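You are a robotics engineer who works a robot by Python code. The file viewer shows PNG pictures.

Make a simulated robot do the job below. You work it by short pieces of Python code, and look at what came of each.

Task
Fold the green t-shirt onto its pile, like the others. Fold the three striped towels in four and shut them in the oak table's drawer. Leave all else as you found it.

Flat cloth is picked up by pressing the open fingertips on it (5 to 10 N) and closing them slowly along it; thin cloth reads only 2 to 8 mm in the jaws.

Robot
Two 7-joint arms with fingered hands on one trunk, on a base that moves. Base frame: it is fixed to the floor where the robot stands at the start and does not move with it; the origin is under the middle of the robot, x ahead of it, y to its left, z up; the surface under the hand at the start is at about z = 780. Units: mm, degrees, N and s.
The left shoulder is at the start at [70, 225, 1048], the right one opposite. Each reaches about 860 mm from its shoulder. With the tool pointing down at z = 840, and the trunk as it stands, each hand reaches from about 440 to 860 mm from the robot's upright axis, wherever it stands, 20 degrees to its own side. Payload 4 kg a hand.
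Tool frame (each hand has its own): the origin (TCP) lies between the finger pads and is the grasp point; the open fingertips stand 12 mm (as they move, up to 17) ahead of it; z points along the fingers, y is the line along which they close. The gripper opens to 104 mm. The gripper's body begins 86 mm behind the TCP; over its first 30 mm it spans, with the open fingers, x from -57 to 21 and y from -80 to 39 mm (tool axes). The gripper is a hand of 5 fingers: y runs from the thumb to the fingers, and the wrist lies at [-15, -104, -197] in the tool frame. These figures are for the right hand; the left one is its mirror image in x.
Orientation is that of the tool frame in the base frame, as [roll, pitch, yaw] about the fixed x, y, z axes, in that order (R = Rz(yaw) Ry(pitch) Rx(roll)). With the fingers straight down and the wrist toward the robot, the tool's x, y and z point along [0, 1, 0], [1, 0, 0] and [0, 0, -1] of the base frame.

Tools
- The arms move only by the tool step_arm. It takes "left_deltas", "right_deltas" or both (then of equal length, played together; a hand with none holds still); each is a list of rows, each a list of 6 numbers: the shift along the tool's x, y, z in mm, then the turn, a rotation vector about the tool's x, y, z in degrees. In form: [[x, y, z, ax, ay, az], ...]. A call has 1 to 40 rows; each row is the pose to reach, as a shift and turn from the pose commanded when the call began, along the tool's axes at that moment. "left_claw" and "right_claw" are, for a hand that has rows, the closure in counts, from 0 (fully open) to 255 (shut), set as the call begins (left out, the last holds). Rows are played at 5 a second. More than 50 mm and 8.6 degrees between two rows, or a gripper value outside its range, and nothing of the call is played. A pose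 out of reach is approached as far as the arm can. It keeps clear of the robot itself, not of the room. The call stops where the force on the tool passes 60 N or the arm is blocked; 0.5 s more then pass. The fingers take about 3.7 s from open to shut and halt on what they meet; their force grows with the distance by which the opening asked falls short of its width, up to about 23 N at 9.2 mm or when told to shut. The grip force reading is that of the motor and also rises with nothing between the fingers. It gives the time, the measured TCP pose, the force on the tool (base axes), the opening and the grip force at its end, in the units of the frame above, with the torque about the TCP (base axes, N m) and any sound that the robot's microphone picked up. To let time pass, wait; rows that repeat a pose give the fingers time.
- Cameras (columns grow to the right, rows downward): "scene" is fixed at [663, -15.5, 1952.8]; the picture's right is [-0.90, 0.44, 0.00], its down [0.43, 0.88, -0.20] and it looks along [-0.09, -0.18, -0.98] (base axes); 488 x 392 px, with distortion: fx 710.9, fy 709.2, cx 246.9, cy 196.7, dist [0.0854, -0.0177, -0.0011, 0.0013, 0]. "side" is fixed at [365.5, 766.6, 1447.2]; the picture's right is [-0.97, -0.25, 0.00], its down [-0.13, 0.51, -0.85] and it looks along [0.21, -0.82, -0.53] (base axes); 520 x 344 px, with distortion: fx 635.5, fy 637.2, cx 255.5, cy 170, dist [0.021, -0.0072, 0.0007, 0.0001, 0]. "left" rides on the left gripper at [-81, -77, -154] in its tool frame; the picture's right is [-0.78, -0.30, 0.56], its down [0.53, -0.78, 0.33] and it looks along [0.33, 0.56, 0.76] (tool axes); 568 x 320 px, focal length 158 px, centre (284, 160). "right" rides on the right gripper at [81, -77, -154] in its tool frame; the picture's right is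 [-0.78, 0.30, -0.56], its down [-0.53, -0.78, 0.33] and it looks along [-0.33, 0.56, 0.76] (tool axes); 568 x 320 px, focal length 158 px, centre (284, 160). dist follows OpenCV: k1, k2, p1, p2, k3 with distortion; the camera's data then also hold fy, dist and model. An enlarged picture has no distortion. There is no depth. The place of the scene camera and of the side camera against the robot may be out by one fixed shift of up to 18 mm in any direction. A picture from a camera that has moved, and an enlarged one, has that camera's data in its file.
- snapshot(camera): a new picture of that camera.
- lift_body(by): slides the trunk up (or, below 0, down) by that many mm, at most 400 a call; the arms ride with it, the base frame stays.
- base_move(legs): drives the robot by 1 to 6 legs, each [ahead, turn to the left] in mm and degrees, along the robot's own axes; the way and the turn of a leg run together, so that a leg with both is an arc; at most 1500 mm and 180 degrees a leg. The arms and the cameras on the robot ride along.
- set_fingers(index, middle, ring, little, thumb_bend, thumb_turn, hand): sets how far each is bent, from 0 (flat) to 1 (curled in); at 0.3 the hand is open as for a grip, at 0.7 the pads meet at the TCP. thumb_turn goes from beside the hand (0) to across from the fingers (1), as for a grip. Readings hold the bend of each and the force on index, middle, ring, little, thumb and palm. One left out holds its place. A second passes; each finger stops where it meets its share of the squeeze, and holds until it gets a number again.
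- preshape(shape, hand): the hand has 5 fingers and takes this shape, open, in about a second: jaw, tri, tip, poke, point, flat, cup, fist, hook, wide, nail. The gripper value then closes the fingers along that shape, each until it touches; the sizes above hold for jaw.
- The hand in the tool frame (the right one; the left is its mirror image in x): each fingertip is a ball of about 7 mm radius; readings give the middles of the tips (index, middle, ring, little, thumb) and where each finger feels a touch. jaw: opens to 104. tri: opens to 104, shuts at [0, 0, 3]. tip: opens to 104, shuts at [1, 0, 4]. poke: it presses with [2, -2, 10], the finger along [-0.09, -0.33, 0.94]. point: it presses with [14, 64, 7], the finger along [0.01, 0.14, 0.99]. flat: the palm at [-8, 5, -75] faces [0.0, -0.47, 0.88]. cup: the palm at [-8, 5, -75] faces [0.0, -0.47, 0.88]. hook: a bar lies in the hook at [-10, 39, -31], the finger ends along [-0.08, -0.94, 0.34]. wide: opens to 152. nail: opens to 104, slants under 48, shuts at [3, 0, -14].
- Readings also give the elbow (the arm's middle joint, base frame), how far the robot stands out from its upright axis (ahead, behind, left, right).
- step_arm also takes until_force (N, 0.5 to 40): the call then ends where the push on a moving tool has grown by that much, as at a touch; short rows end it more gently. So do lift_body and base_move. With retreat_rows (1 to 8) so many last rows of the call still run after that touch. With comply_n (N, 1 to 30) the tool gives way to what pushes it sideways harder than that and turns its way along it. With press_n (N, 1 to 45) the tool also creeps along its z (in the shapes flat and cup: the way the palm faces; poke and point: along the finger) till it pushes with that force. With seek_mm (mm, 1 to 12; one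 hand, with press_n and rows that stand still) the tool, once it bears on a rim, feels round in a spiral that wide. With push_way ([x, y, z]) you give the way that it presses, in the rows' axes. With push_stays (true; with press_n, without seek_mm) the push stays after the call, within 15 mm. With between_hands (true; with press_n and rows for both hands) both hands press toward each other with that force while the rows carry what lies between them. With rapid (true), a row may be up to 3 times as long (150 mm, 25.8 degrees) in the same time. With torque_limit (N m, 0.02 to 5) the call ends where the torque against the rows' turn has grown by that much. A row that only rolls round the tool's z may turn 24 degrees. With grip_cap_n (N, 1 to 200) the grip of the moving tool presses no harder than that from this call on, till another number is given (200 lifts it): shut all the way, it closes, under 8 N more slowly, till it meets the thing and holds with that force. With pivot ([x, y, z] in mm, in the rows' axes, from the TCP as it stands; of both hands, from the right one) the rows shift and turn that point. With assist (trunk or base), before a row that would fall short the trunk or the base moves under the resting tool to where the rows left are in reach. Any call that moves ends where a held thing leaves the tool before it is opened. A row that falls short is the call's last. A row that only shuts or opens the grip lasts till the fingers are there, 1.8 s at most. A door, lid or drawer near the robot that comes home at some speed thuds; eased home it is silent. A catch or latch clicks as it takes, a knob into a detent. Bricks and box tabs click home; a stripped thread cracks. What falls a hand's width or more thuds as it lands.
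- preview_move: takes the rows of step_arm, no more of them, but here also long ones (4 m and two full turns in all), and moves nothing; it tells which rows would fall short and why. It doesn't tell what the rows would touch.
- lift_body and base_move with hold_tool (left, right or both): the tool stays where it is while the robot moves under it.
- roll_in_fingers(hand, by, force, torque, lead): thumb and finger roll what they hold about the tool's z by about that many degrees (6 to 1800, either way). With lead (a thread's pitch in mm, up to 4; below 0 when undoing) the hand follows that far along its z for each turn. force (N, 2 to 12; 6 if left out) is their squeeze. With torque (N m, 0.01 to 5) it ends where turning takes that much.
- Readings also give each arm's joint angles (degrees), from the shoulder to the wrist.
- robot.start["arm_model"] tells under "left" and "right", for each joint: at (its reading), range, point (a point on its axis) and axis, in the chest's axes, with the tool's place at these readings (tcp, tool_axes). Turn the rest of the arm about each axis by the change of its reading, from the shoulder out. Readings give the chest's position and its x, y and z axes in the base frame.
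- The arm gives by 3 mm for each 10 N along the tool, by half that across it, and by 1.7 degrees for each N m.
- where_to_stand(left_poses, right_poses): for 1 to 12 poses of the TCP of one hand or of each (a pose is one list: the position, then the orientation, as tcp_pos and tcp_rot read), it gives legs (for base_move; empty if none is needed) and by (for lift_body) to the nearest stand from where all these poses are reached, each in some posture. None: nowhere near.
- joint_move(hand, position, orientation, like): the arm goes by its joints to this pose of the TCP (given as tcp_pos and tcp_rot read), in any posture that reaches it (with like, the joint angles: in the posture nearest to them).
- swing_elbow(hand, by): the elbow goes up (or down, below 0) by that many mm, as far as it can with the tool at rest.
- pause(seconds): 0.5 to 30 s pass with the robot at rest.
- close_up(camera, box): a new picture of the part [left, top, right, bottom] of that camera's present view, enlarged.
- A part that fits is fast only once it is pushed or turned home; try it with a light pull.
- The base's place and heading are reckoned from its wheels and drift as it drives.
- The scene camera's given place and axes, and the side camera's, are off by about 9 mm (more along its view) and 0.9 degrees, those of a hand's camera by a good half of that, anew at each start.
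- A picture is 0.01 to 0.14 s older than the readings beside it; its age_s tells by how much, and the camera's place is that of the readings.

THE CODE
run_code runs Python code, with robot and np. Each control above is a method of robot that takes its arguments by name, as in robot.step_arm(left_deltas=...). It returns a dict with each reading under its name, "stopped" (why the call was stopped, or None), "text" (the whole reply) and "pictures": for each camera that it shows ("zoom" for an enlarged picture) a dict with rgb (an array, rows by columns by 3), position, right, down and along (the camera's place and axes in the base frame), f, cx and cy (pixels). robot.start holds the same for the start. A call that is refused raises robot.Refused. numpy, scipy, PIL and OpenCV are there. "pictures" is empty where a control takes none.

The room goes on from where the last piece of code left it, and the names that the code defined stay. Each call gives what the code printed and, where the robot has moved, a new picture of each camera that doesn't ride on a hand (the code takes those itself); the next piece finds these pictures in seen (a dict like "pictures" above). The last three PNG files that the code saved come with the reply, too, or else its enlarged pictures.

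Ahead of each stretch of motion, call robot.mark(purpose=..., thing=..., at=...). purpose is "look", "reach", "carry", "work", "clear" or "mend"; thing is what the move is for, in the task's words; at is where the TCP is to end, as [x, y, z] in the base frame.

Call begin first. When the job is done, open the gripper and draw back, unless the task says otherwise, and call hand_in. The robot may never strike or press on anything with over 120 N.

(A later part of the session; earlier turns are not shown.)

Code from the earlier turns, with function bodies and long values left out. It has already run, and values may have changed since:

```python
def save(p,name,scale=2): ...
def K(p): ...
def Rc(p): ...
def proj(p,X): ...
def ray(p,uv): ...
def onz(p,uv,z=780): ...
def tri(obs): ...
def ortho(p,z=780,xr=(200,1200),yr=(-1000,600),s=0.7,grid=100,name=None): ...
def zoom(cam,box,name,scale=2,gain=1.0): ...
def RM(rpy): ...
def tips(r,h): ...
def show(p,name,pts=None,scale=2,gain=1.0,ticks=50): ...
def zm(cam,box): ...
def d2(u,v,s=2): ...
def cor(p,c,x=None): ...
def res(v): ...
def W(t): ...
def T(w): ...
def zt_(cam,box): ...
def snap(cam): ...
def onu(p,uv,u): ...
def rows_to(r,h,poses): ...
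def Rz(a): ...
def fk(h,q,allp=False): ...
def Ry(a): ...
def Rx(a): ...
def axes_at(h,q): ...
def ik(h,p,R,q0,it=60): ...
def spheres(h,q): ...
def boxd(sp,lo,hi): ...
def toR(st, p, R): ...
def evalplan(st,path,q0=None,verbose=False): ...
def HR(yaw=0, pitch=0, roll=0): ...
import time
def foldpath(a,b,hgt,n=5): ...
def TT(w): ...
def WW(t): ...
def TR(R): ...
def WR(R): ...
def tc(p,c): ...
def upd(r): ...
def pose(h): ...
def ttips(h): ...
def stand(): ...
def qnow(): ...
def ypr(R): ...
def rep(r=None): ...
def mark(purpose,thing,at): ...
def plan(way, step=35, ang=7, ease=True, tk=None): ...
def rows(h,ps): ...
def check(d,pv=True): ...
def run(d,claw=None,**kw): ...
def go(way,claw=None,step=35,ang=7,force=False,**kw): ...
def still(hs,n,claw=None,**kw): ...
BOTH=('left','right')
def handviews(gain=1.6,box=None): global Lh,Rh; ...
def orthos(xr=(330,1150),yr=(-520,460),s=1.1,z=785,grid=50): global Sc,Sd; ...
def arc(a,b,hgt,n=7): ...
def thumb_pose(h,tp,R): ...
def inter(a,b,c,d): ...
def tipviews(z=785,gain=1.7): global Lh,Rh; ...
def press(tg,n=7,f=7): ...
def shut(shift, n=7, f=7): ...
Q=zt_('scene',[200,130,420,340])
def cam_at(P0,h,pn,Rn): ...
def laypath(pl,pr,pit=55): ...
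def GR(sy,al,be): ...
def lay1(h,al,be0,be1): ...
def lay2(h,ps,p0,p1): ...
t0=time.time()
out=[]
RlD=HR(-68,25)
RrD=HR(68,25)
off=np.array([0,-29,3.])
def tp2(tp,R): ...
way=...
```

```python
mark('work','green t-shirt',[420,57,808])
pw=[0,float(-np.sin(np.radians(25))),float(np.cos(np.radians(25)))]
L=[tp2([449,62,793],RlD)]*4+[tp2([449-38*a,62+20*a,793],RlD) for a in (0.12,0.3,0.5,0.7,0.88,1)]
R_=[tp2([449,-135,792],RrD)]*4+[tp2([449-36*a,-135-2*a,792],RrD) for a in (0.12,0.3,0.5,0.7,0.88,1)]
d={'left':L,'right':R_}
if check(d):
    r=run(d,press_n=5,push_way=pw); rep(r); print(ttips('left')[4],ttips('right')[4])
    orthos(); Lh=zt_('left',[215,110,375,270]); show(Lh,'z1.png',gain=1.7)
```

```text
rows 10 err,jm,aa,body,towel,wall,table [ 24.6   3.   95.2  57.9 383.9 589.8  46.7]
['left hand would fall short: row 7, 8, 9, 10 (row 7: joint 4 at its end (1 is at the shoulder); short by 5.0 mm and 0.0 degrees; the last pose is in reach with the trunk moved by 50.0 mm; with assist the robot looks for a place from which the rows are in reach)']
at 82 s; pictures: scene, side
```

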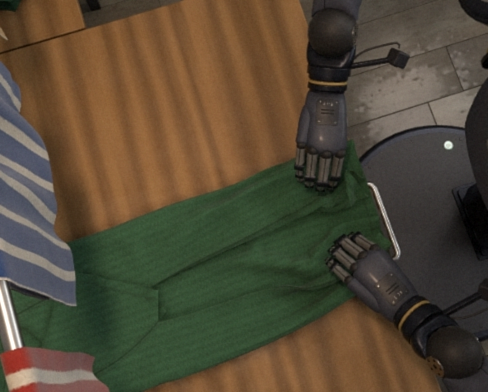

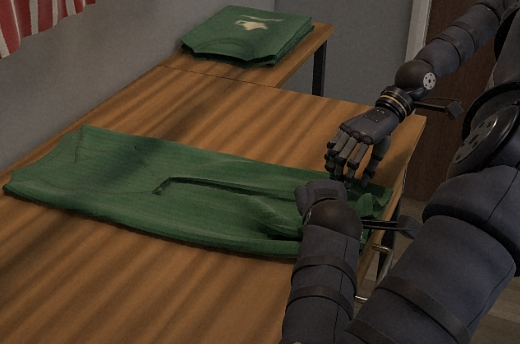

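```python
L=[tp2([449,62,z],HR(y,25)) for y,z in zip((-73,-78,-83,-86),(796,793,793,793))]+[tp2([449-38*a,62+20*a,793],HR(-86-4*a,25)) for a in (0.12,0.3,0.5,0.7,0.88,1)]
R_=[tp2([449,-135,792],HR(y,25)) for y in (70,72,74,75)]+[tp2([449-36*a,-135-2*a,792],HR(75+5*a,25)) for a in (0.12,0.3,0.5,0.7,0.88,1)]
d={'left':L,'right':R_}
if check(d):
    r=run(d,press_n=5,push_way=pw); rep(r); print(ttips('left')[4],ttips('right')[4])
    orthos(); Lh=zt_('left',[215,110,375,270]); show(Lh,'z1.png',gain=1.7)
```

```text
rows 10 err,jm,aa,body,towel,wall,table [  0.1   3.7  85.2  60.1 348.8 591.7  59.9]
['every row is in reach']
t 84.5 stopped None stand [ 145.6   12.    -0.4 1101.1]
left [412.7  57.4 806.4] [-90.   25.1   0.3] F [3.4, -2.1, 6.5] w 42.0 g 0.1 ff [0.0, 0.0, 0.0, 0.1, 0.0, 0.0] elb [ 346.2  527.1 1010. ]
right [ 419.1 -113.3  805.3] [80.2 24.6 -0.2] F [0.7, 2.1, 6.8] w 43.0 g 0.1 ff [0.0, 0.0, 0.0, 0.1, 0.1, 0.1] elb [ 259.4 -538.4 1060. ]
[414.4  81.6 791.6] [ 415.2 -138.7  790.5]
at 85 s; pictures: scene, side, o1.png, o2.png, z1.png
```

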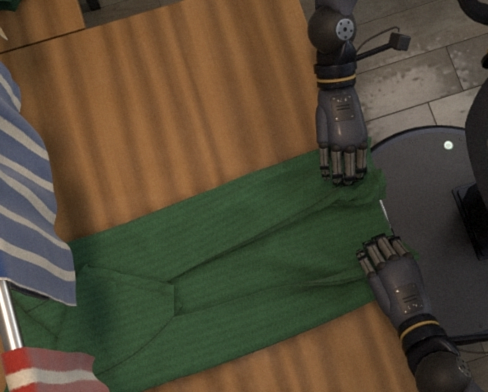

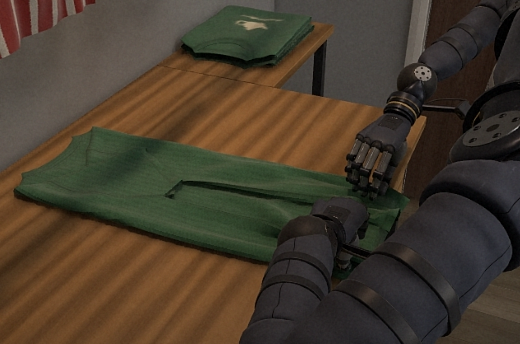

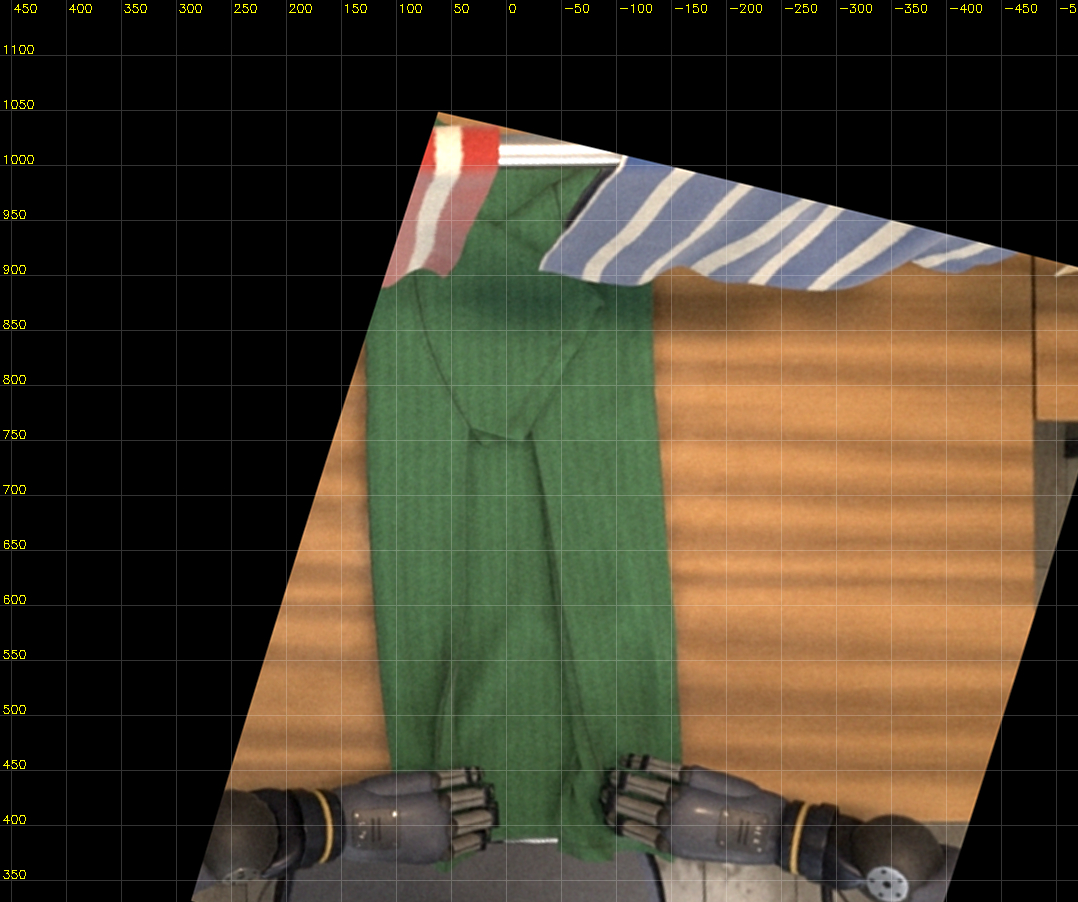

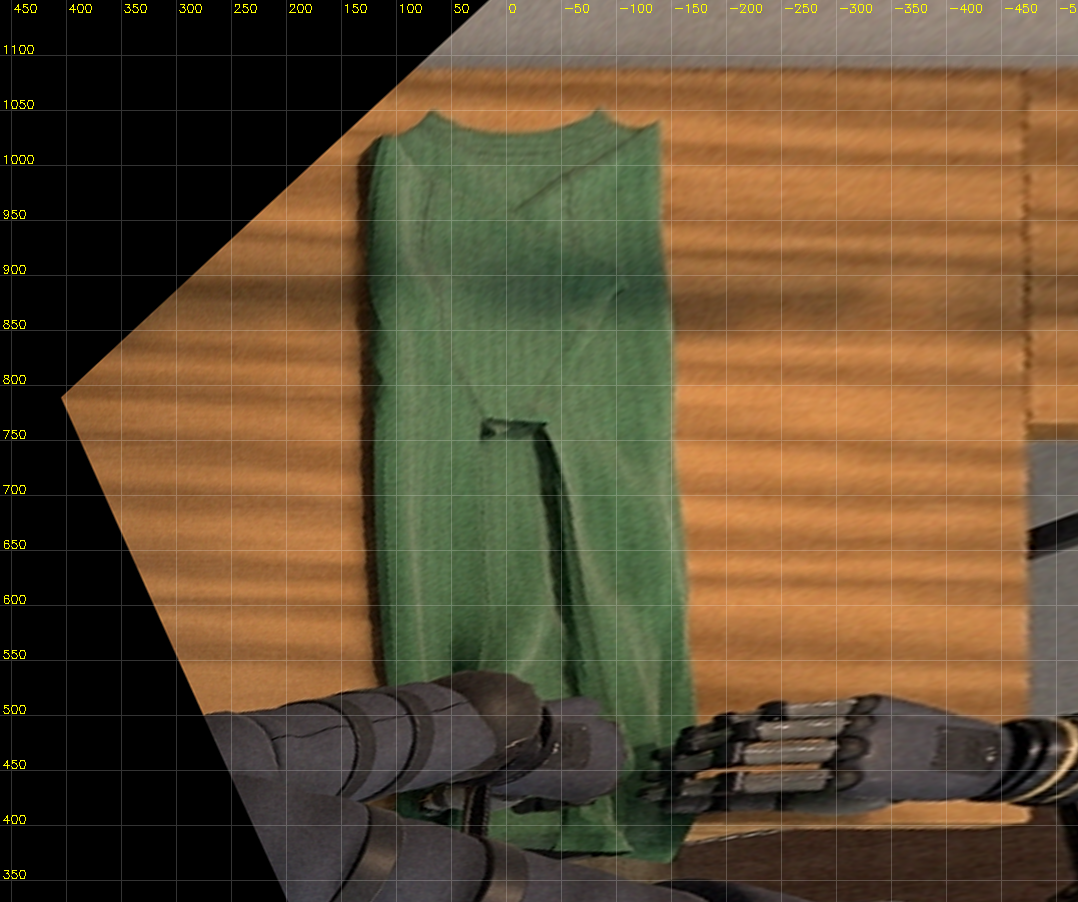

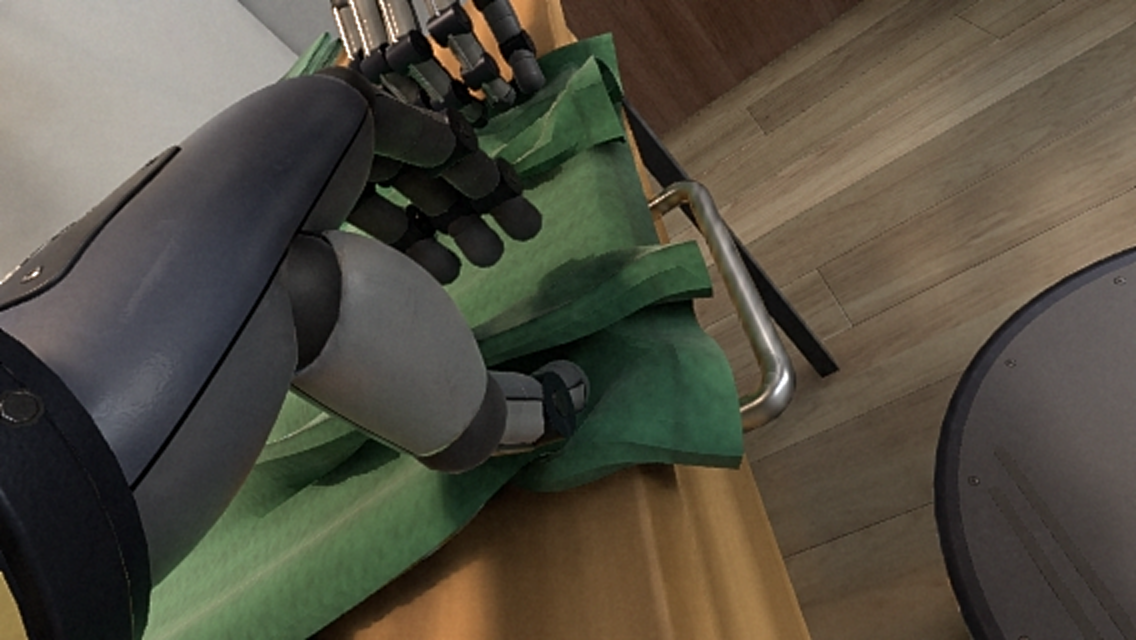

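```python
mark('reach','green t-shirt',[1000,106,815])
r=go({'left':[([420,62,835],HR(-86,24)),([640,105,870],HR(-40,10))],'right':[([426,-116,835],HR(76,24)),([640,-115,870],HR(35,10))]})
r=upd(robot.base_move(legs=[[92,0]])); rep(r)
r=go({'left':[([900,106,850],HR(-8,4)),([990,106,822],HR(0,1.2))],'right':[([900,-114,850],HR(8,4)),([992,-114,822],HR(0,1.2))]})
tipviews(z=792); Q=zt_('side',[0,100,200,230]); show(Q,'z3.png',np.vstack([ttips('left'),ttips('right')]),gain=1.6)
```

```text
rows 9 err,jm,aa,body,towel,wall,table [ 20.5   3.  114.4  51.6 204.  405.3  80.8]
['left hand would fall short: row 3, 4 (row 3: joint 4 at its end (1 is at the shoulder); short by 18.0 mm and 6.0 degrees; another posture of the arm reaches the last pose; with assist the robot looks for a place from which the rows are in reach)', 'right hand would fall short: row 2, 3, 4, 5 (row 2: joint 4 at its end (1 is at the shoulder); short by 7.0 mm and 3.0 degrees; another posture of the arm reaches the last pose; with assist the robot looks for a place from which the rows are in reach)']
Traceback (most recent call last):
  File "code53", line 3, in <module>
    r=go({'left':[([420,62,835],HR(-86,24)),([640,105,870],HR(-40,10))],'right':[([426,-116,835],HR(76,24)),([640,-115,870],HR(35,10))]})
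  File "code14", line 69, in go
    if not ok and not force: raise RuntimeError('not in reach')
                             ^^^^^^^^^^^^^^^^^^^^^^^^^^^^^^^^^^
RuntimeError: not in reach
at 85 s; pictures: scene, side
```

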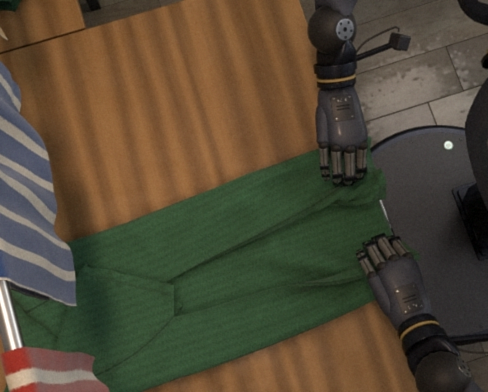

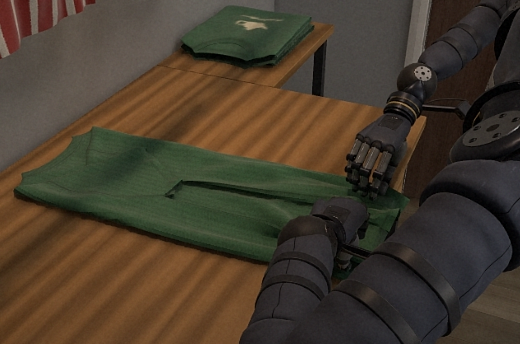

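```python
mark('reach','green t-shirt',[1000,106,815])
r=go({'left':[([416,57,826],HR(-90,27)),([470,60,840],HR(-85,22)),([680,105,865],HR(-45,10))],'right':[([423,-112,825],HR(84,27)),([475,-105,840],HR(80,22)),([680,-115,865],HR(40,10))]})
r=upd(robot.base_move(legs=[[92,0]])); rep(r)
r=go({'left':[([920,106,848],HR(-10,4)),([990,106,822],HR(0,1.2))],'right':[([920,-114,848],HR(9,4)),([992,-114,822],HR(0,1.2))]})
tipviews(z=792); Q=zt_('side',[0,100,200,230]); show(Q,'z3.png',np.vstack([ttips('left'),ttips('right')]),gain=1.6)
```

```text
rows 10 err,jm,aa,body,towel,wall,table [  0.    4.4  97.9  57.7 180.  364.6  77.6]
['every row is in reach']
t 87.6 stopped None stand [ 145.4   12.1   -0.4 1099.7]
left [678.1 104.6 860.1] [-45.2   9.9  -0.5] F [-0.1, 1.3, 2.6] w 44.0 g 0.0 ff [0.0, 0.1, 0.1, 0.1, 0.0, 0.0] elb [ 432.1  478.2 1031. ]
right [ 678.6 -115.3  862.2] [40.1 10.2  0.5] F [-4.2, -0.7, -1.8] w 42.4 g 0.1 ff [0.0, 0.0, 0.0, 0.0, 0.0, 0.0] elb [ 408.8 -472.7 1038. ]
t 89.3 stopped None stand [ 237.1   11.7   -0.4 1099.7]
left [769.9 103.9 860.4] [-45.3   9.9  -0.5] F [-1.1, 0.6, -0.4] w 44.0 g 0.1 ff [0.1, 0.1, 0.1, 0.1, 0.0, 0.0] elb [ 524.3  478.  1031. ]
right [ 769.8 -116.   862. ] [40.1 10.2  0.5] F [-3.3, 2.0, -2.2] w 42.4 g 0.1 ff [0.0, 0.0, 0.1, 0.1, 0.0, 0.0] elb [ 500.2 -474.1 1038. ]
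rows 9 err,jm,aa,body,towel,wall,table [  0.   31.1   6.  183.   35.7  51.5  73.4]
['every row is in reach']
t 91.5 stopped None stand [ 238.1   11.7   -0.4 1100.5]
left [991.2 106.3 821.2] [ 0.2  1.  -0.3] F [-0.5, 0.9, 1.1] w 44.0 g 0.0 ff [0.0, 0.1, 0.1, 0.2, 0.0, 0.1] elb [ 625.6  296.8 1026. ]
right [ 993.2 -114.2  821.3] [-0.1  1.1  0. ] F [-3.2, 1.2, -0.2] w 42.4 g 0.0 ff [0.0, 0.1, 0.0, 0.0, 0.0, 0.1] elb [ 619.4 -290.7 1029. ]
at 91 s; pictures: scene, side, z1.png, z2.png, z3.png
```

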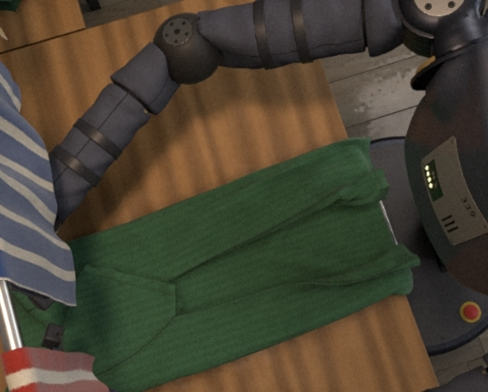

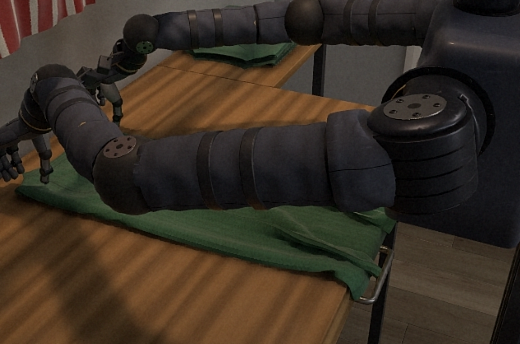

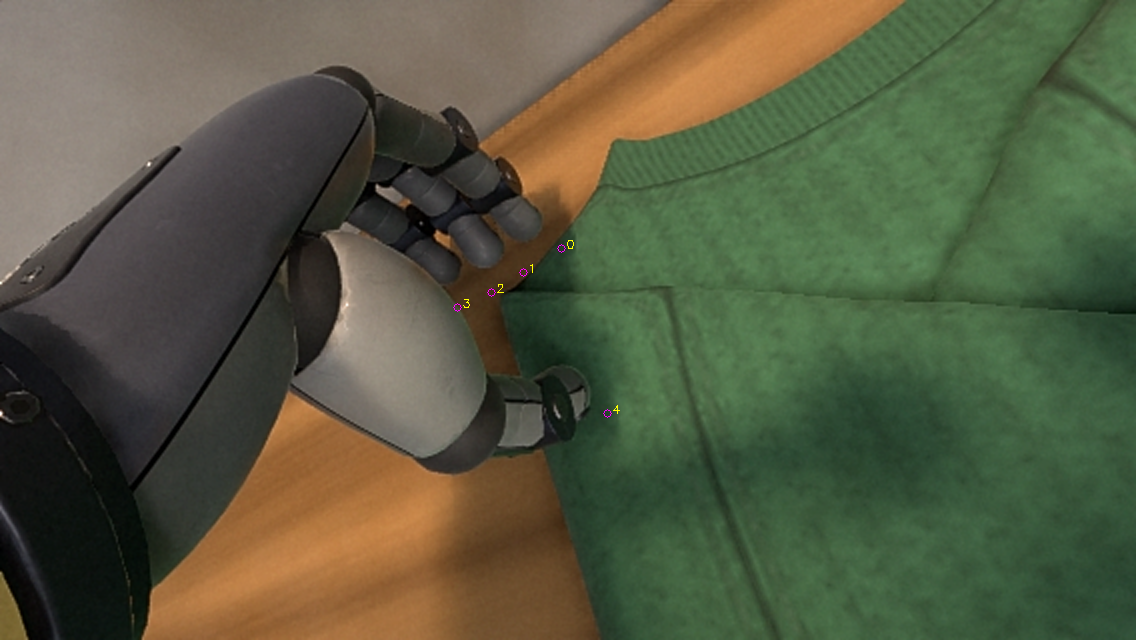

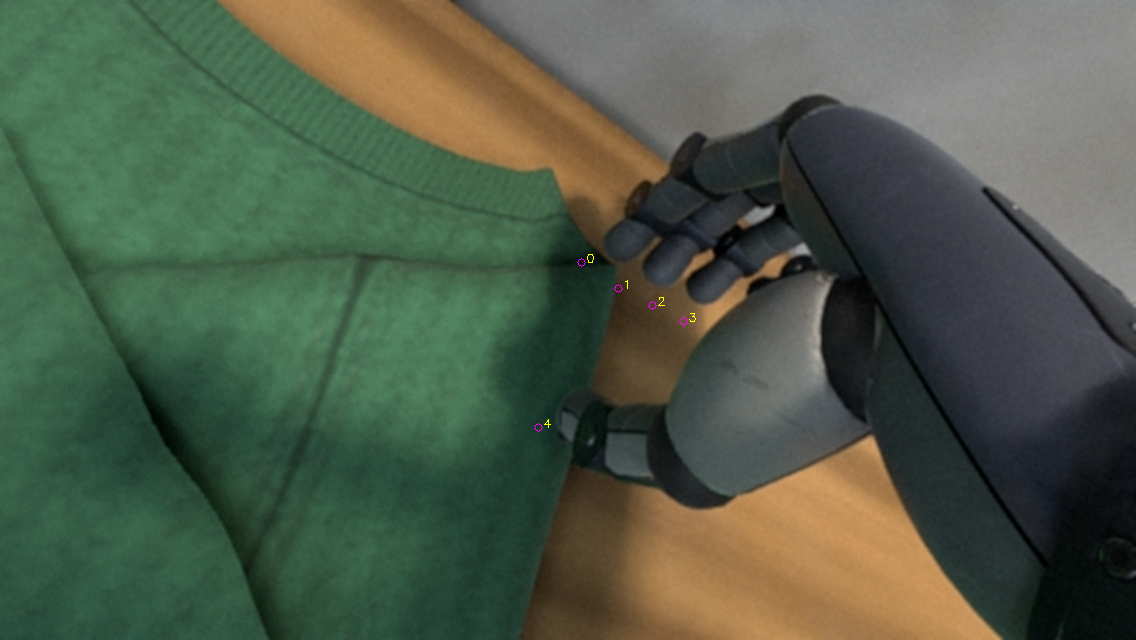

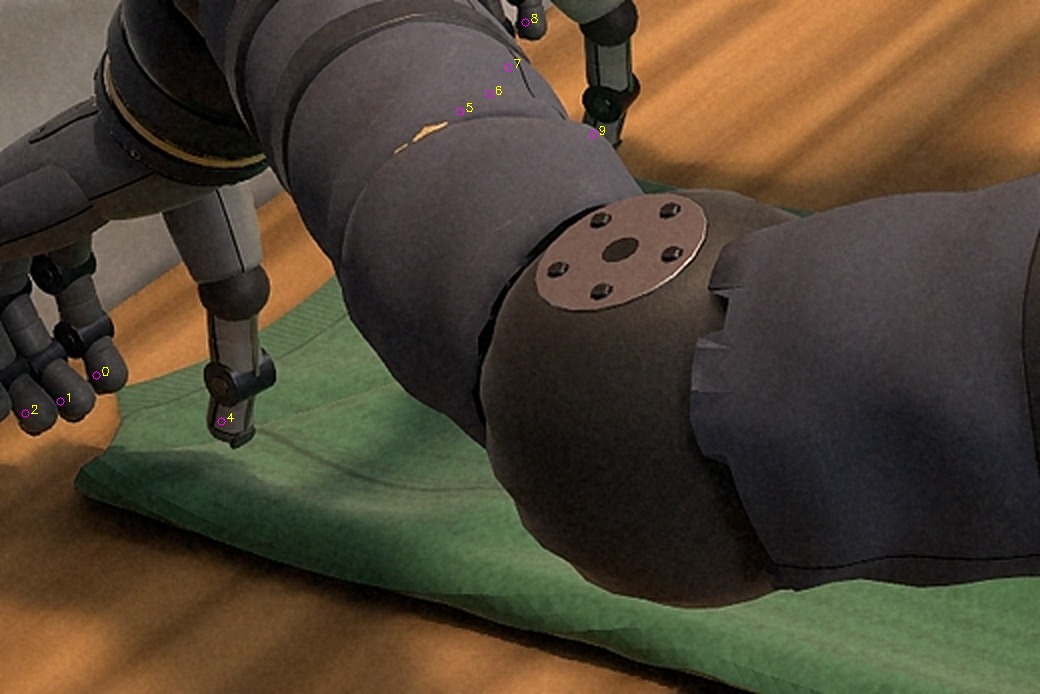

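```python
RlS=HR(-5,1.5); RrS=HR(5,1.5)
r=run({'left':[(np.array([981,108,z]),RlS) for z in (810,801,797,796,796,796,796,796)],'right':[(np.array([984,-112,z]),RrS) for z in (810,801,797,796,796,796,796,796)]},press_n=7); rep(r)
shut({'left':-18,'right':-18},n=11)
tipviews(z=792); Q=zt_('side',[0,130,120,210]); show(Q,'z3.png',gain=1.8)
```

```text
t 93.6 stopped None stand [ 235.8   11.6   -0.4 1100.6]
left [979.4 107.8 795.6] [-5.2  1.7  0.2] F [-1.6, 1.4, 8.4] w 42.4 g 0.1 ff [0.0, 0.0, 0.1, 0.1, 0.1, 0.0] elb [ 618.4  309.9 1010. ]
right [ 983.  -111.3  796. ] [ 5.   1.6 -0.1] F [-3.1, 0.9, 5.4] w 43.2 g 0.0 ff [0.1, 0.0, 0.0, 0.1, 0.0, 0.0] elb [ 613.7 -298.7 1013. ]
t 96.3 stopped None stand [ 235.8   11.7   -0.4 1100.5]
left [962.1 109.2 795.5] [-5.2  2.   0.1] F [0.7, 0.3, 5.8] w 0.0 g 23.0 ff [0.0, 0.1, 0.0, 0.0, 0.1, 0.0] elb [ 612.4  328.1 1006. ]
right [ 965.5 -112.1  795.1] [5.2 2.  0. ] F [-0.9, 0.0, 7.8] w 0.0 g 22.9 ff [0.1, 0.0, 0.1, 0.1, 0.0, 0.1] elb [ 605.7 -318.3 1008.9]
at 97 s; pictures: scene, side, z1.png, z2.png, z3.png
```

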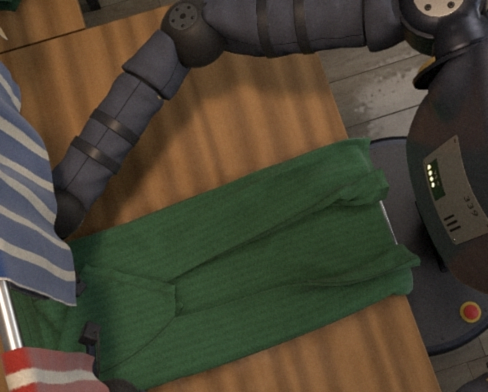

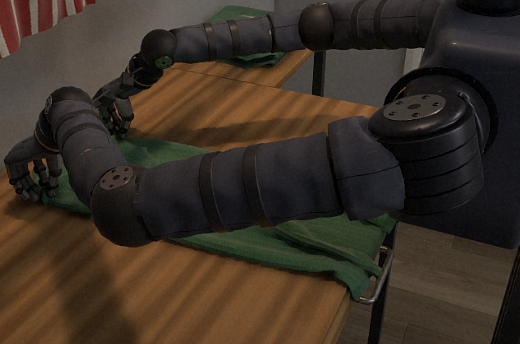

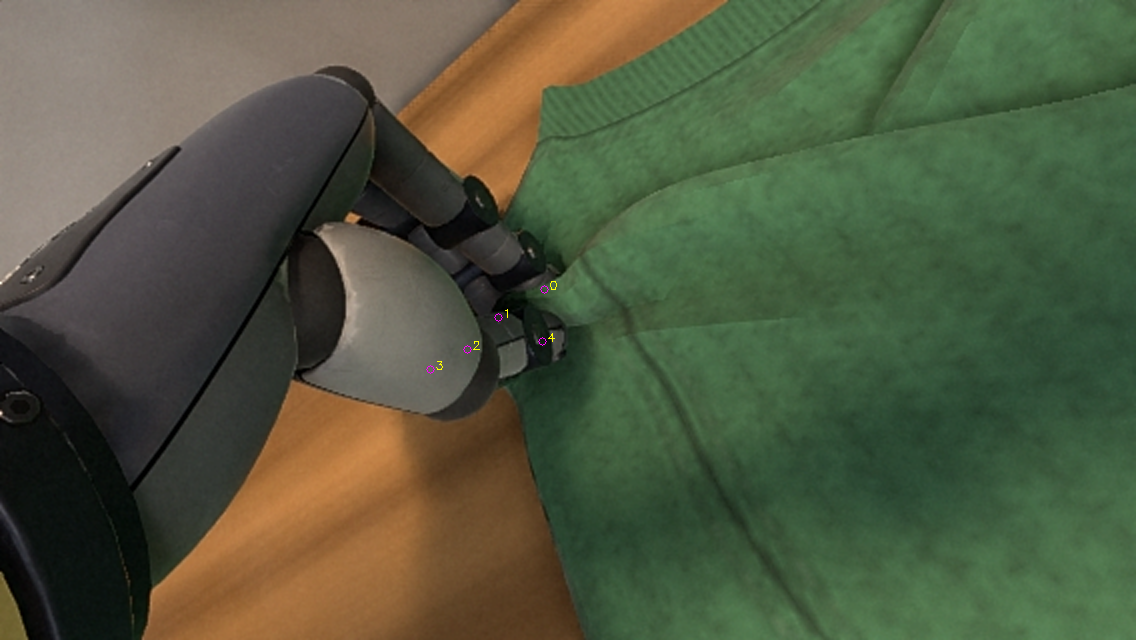

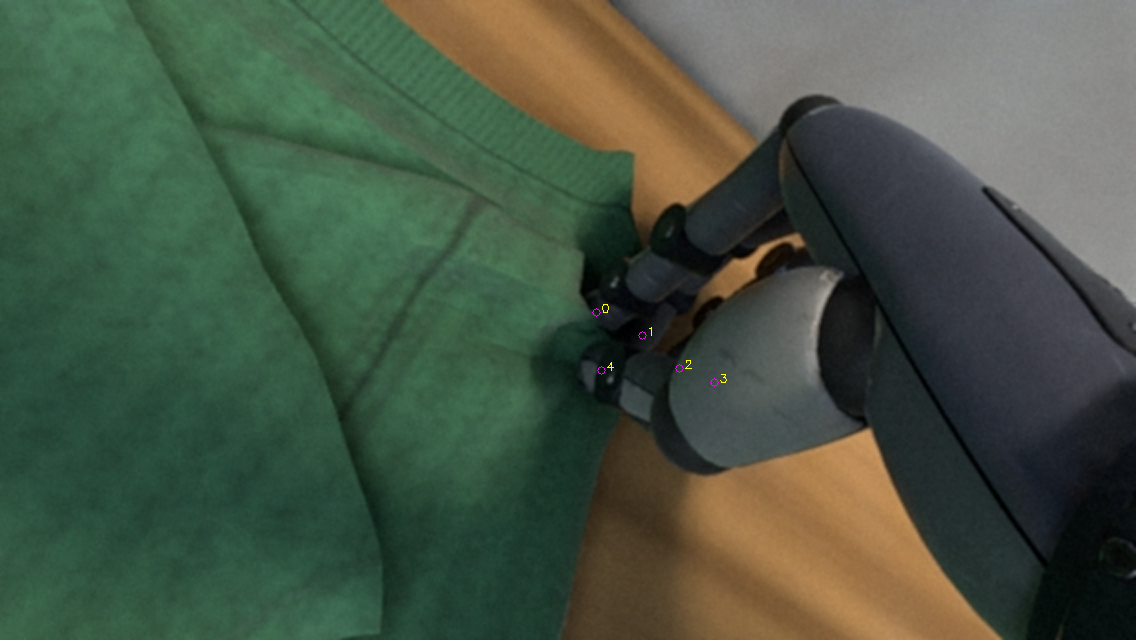

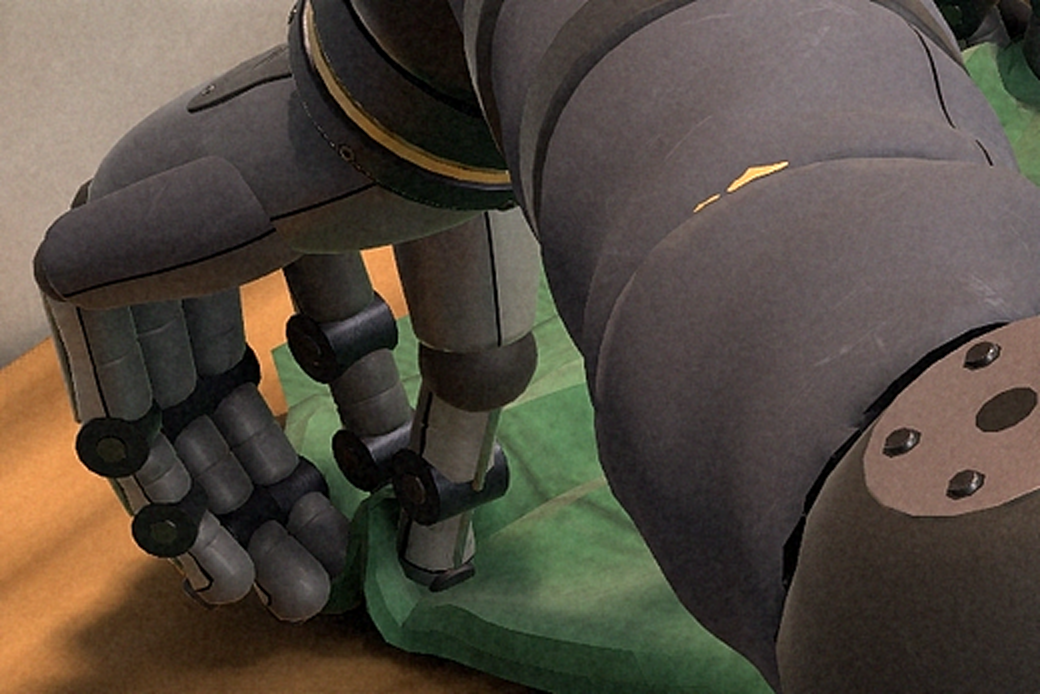

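```python
mark('work','green t-shirt',[432,82,815])
way={'left':[([945,109,825],HR(-6,10)),([880,106,900],HR(-7,34)),([812,102,972],HR(-8,48))],
     'right':[([948,-112,825],HR(6,10)),([883,-115,900],HR(7,34)),([815,-119,972],HR(8,48))]}
r=go(way,step=25,ang=6)
Q=zt_('side',[0,30,330,260]); show(Q,'z3.png',gain=1.8); handviews()
```

```text
rows 11 err,jm,aa,body,towel,wall,table [  0.   15.   25.8 181.4  61.9  89.9  62.2]
['every row is in reach']
t 99.2 stopped None stand [ 237.8   11.6   -0.4 1099.5]
left [813.9 101.8 967.5] [-8.  47.7  0.1] F [1.3, 0.9, -1.3] w 0.0 g 22.4 ff [0.1, 0.0, 0.1, 0.0, 0.1, 0.0] elb [535.2 448.3 985. ]
right [ 816.1 -120.5  966.7] [ 7.7 47.8 -0.1] F [-1.0, -1.2, -3.8] w 0.0 g 22.6 ff [0.0, 0.1, 0.0, 0.1, 0.1, 0.0] elb [ 501.3 -455.7  987. ]
at 101 s; pictures: scene, side, z3.png, z1.png, z2.png
```

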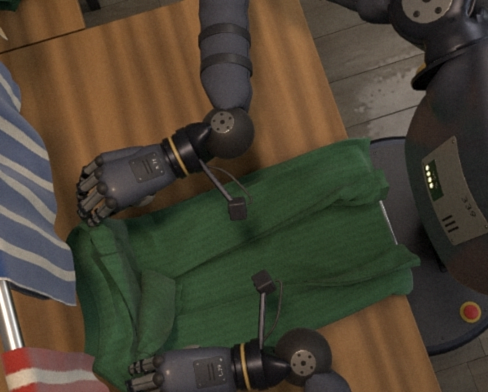

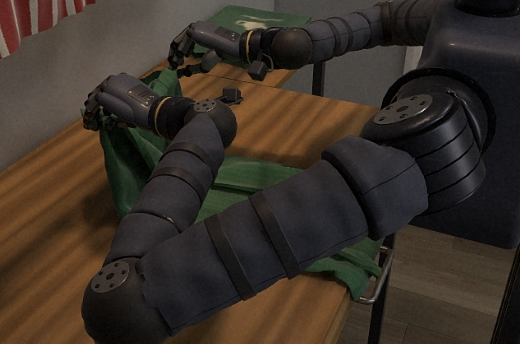

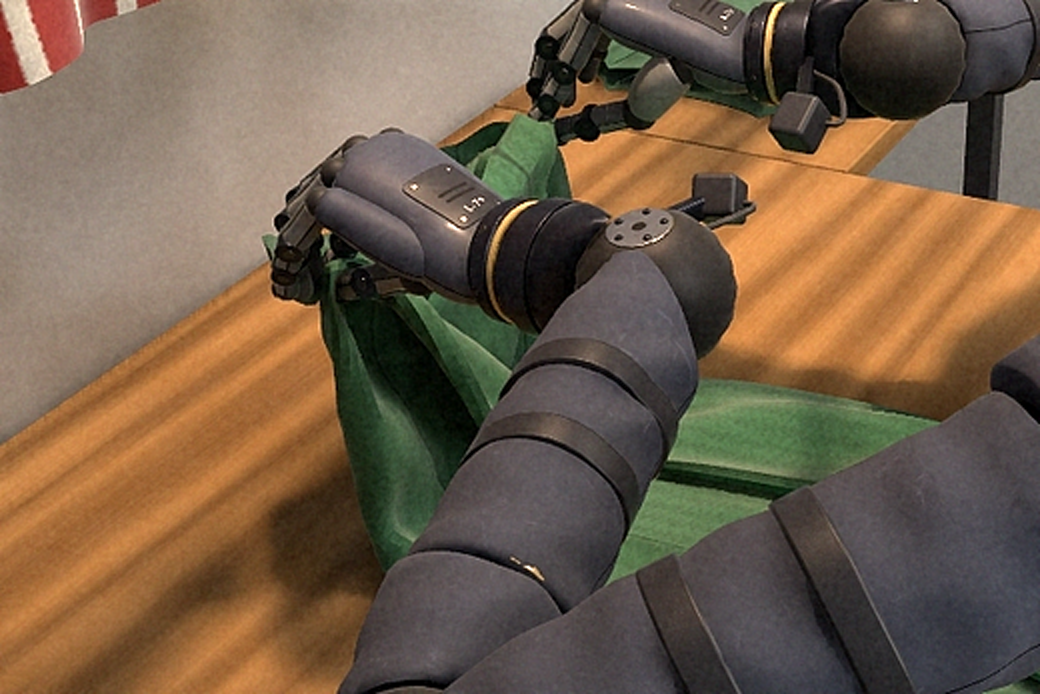

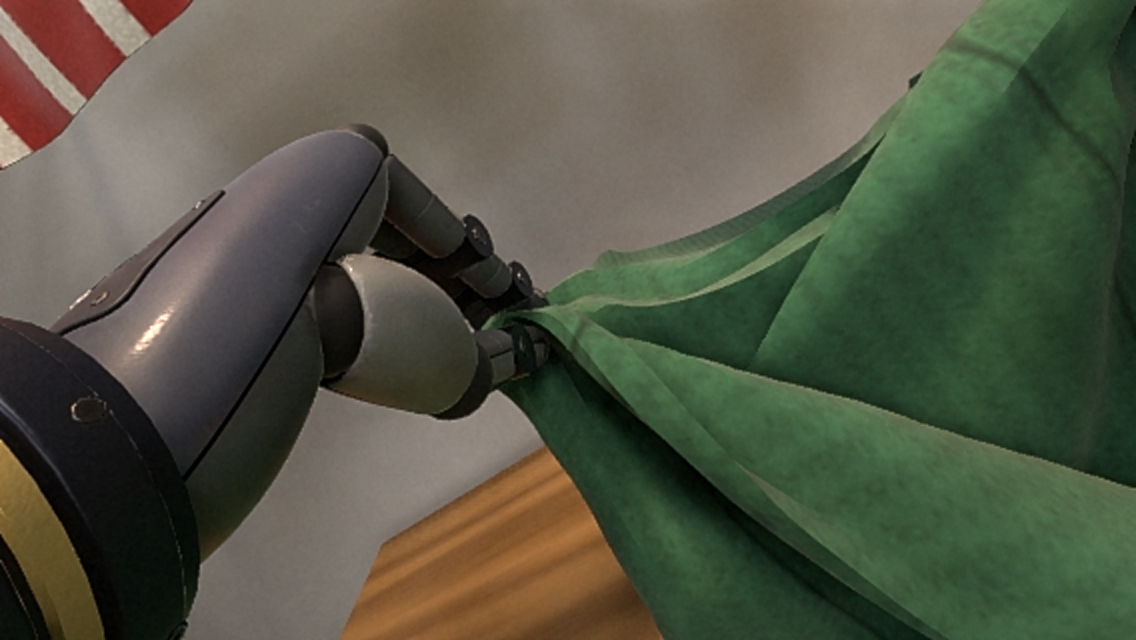

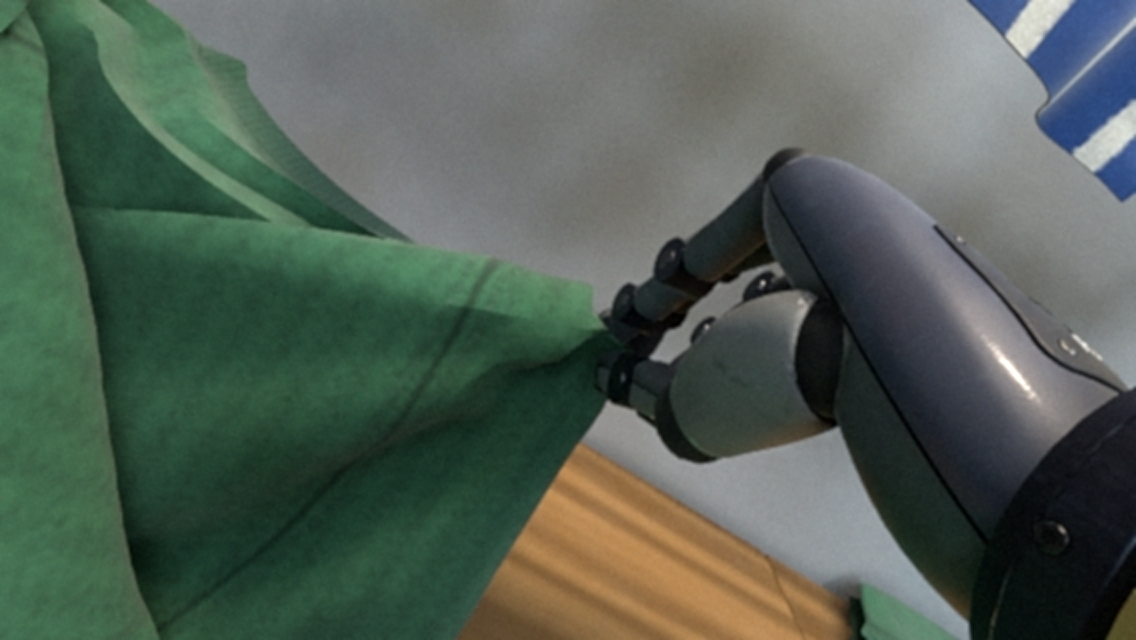

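```python
r=upd(robot.base_move(legs=[[-285,0]])); rep(r)
orthos(xr=(250,950),yr=(-400,400),s=1.3,z=795); Q=zt_('side',[130,60,460,330]); show(Q,'z3.png',gain=1.8)
```

```text
t 107.3 stopped None stand [ -44.    16.7   -0.8 1099.4]
left [532.3 103.  965.7] [-8.5 47.6  0.1] F [1.3, -0.5, -0.8] w 0.0 g 22.7 ff [0.0, 0.1, 0.0, 0.1, 0.0, 0.0] elb [255.1 451.6 984. ]
right [ 533.3 -118.2  964.8] [ 7.4 47.6 -0.1] F [-6.0, -2.1, -1.3] w 0.0 g 23.6 ff [0.0, 0.0, 0.0, 0.1, 0.0, 0.0] elb [ 215.9 -451.3  987. ]
at 111 s; pictures: scene, side, o1.png, o2.png, z3.png
```

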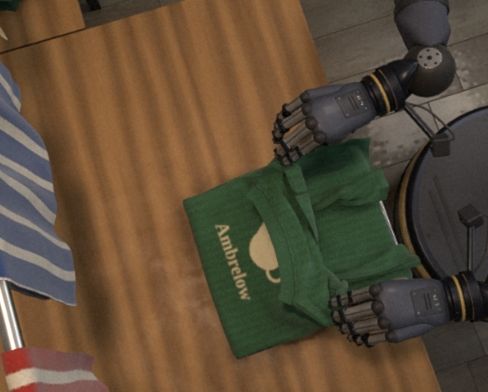

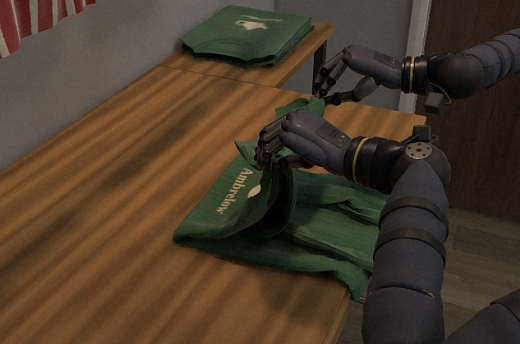

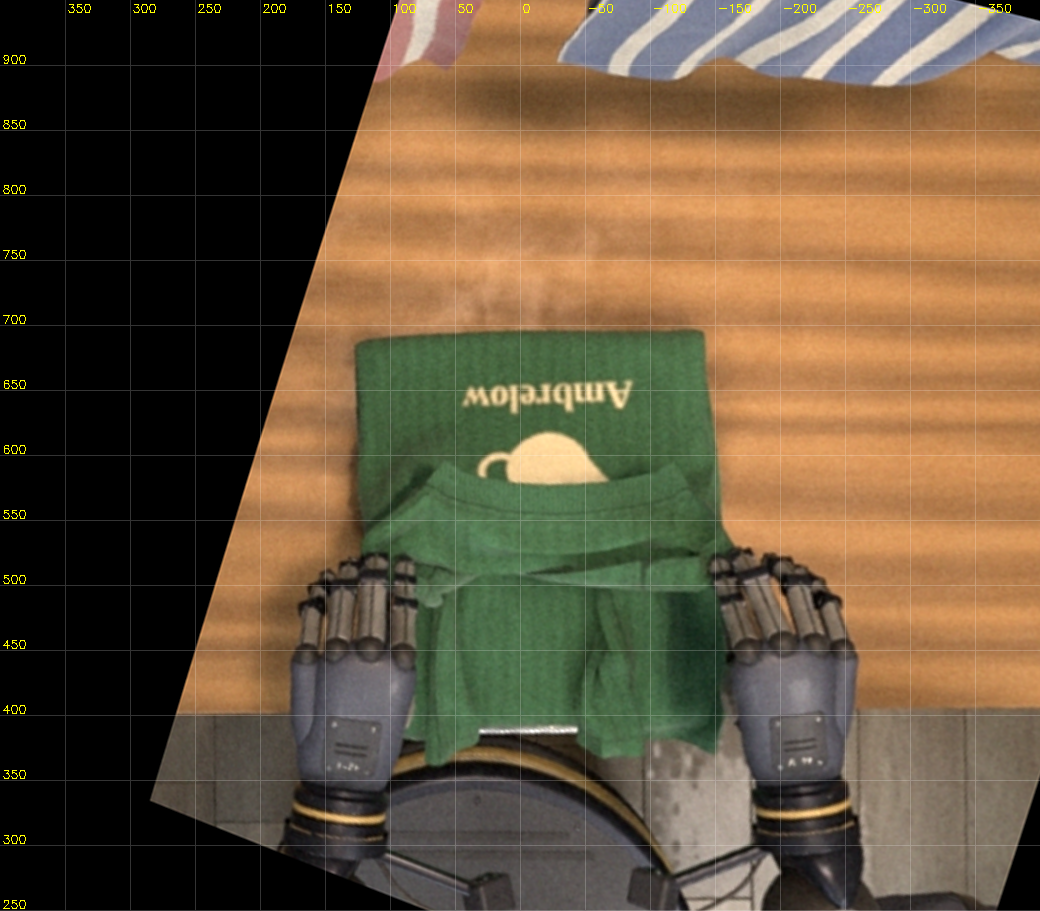

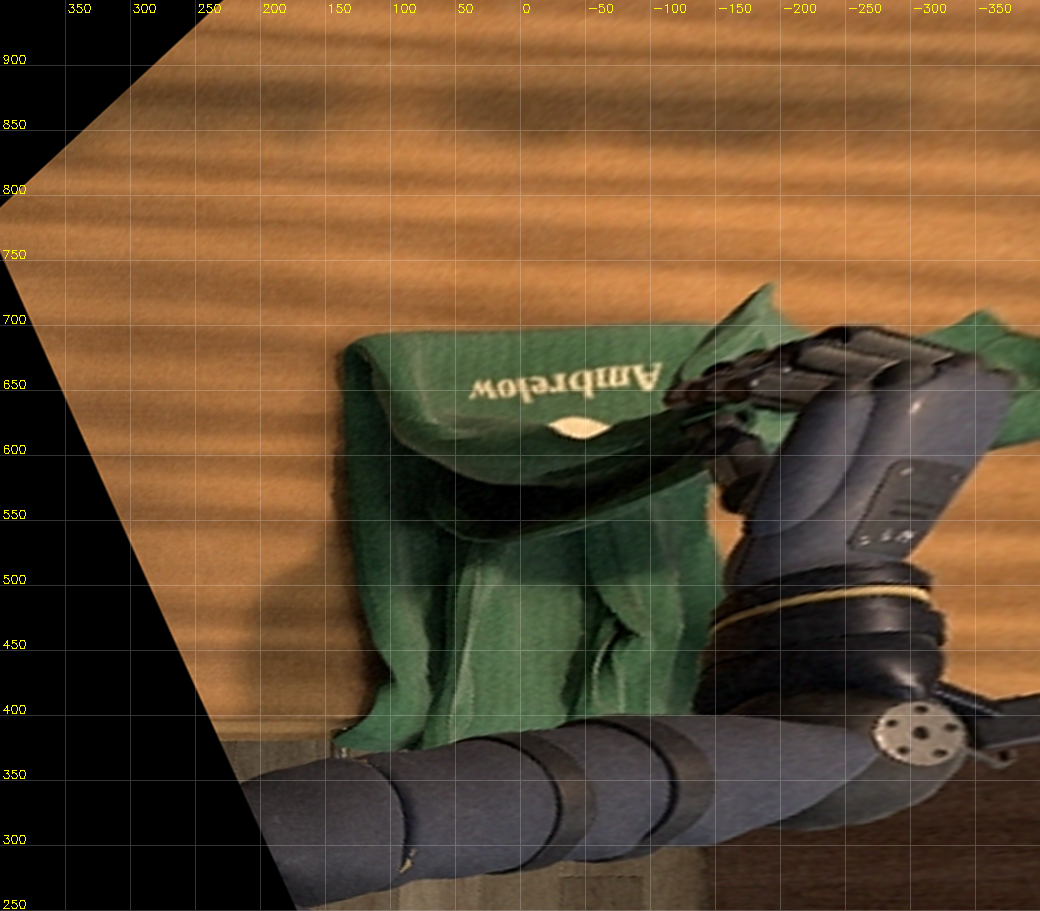

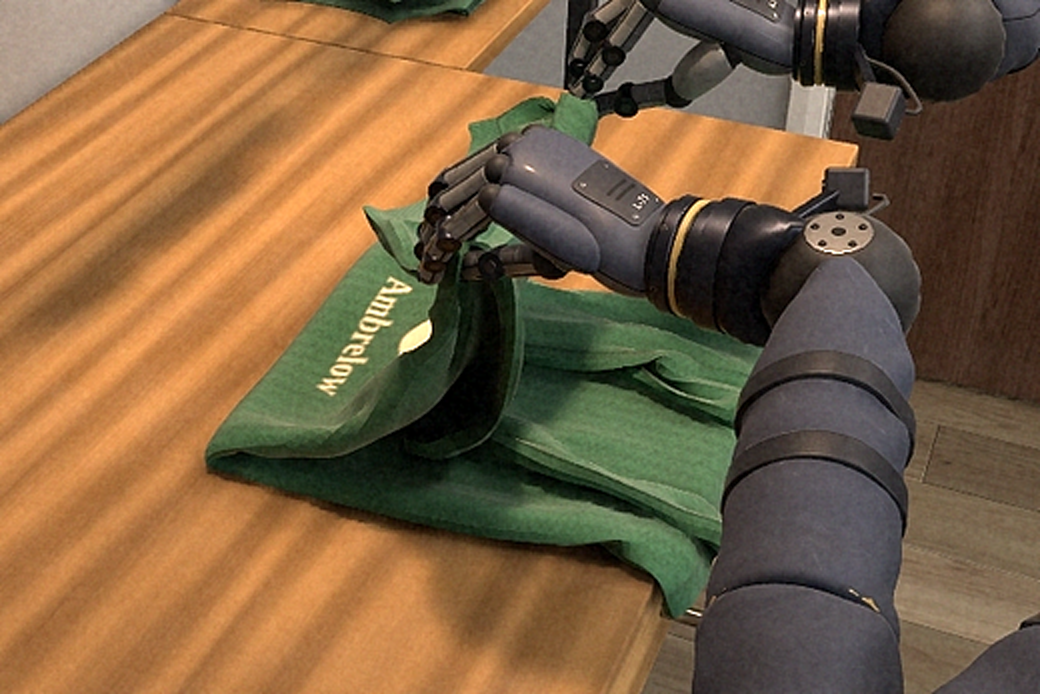

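```python
way={'left':[([470,96,905],HR(-8,46)),([440,90,850],HR(-8,43)),([430,87,820],HR(-8,40))],
     'right':[([471,-129,905],HR(8,46)),([441,-136,850],HR(8,43)),([431,-139,820],HR(8,40))]}
r=go(way,step=22,ang=6)
orthos(xr=(250,850),yr=(-350,350),s=1.4,z=800); Q=zt_('side',[170,120,430,320]); show(Q,'z3.png',gain=1.8)
```

```text
rows 10 err,jm,aa,body,towel,wall,table [  0.    7.   55.2 102.5 298.3 555.9  67.5]
['every row is in reach']
t 117.5 stopped None stand [ -45.9   16.9   -0.8 1098.9]
left [428.8  87.1 820.8] [-8.1 40.2 -0. ] F [0.8, -0.2, 1.7] w 0.0 g 22.6 ff [0.0, 0.0, 0.0, 0.1, 0.0, 0.0] elb [211.1 441.4 911. ]
right [ 429.2 -138.3  820.4] [ 7.9 40.   0.1] F [-2.9, -0.5, -0.9] w 0.0 g 23.1 ff [0.0, 0.1, 0.0, 0.0, 0.0, 0.0] elb [ 141.2 -477.6  948. ]
at 120 s; pictures: scene, side, o1.png, o2.png, z3.png
```

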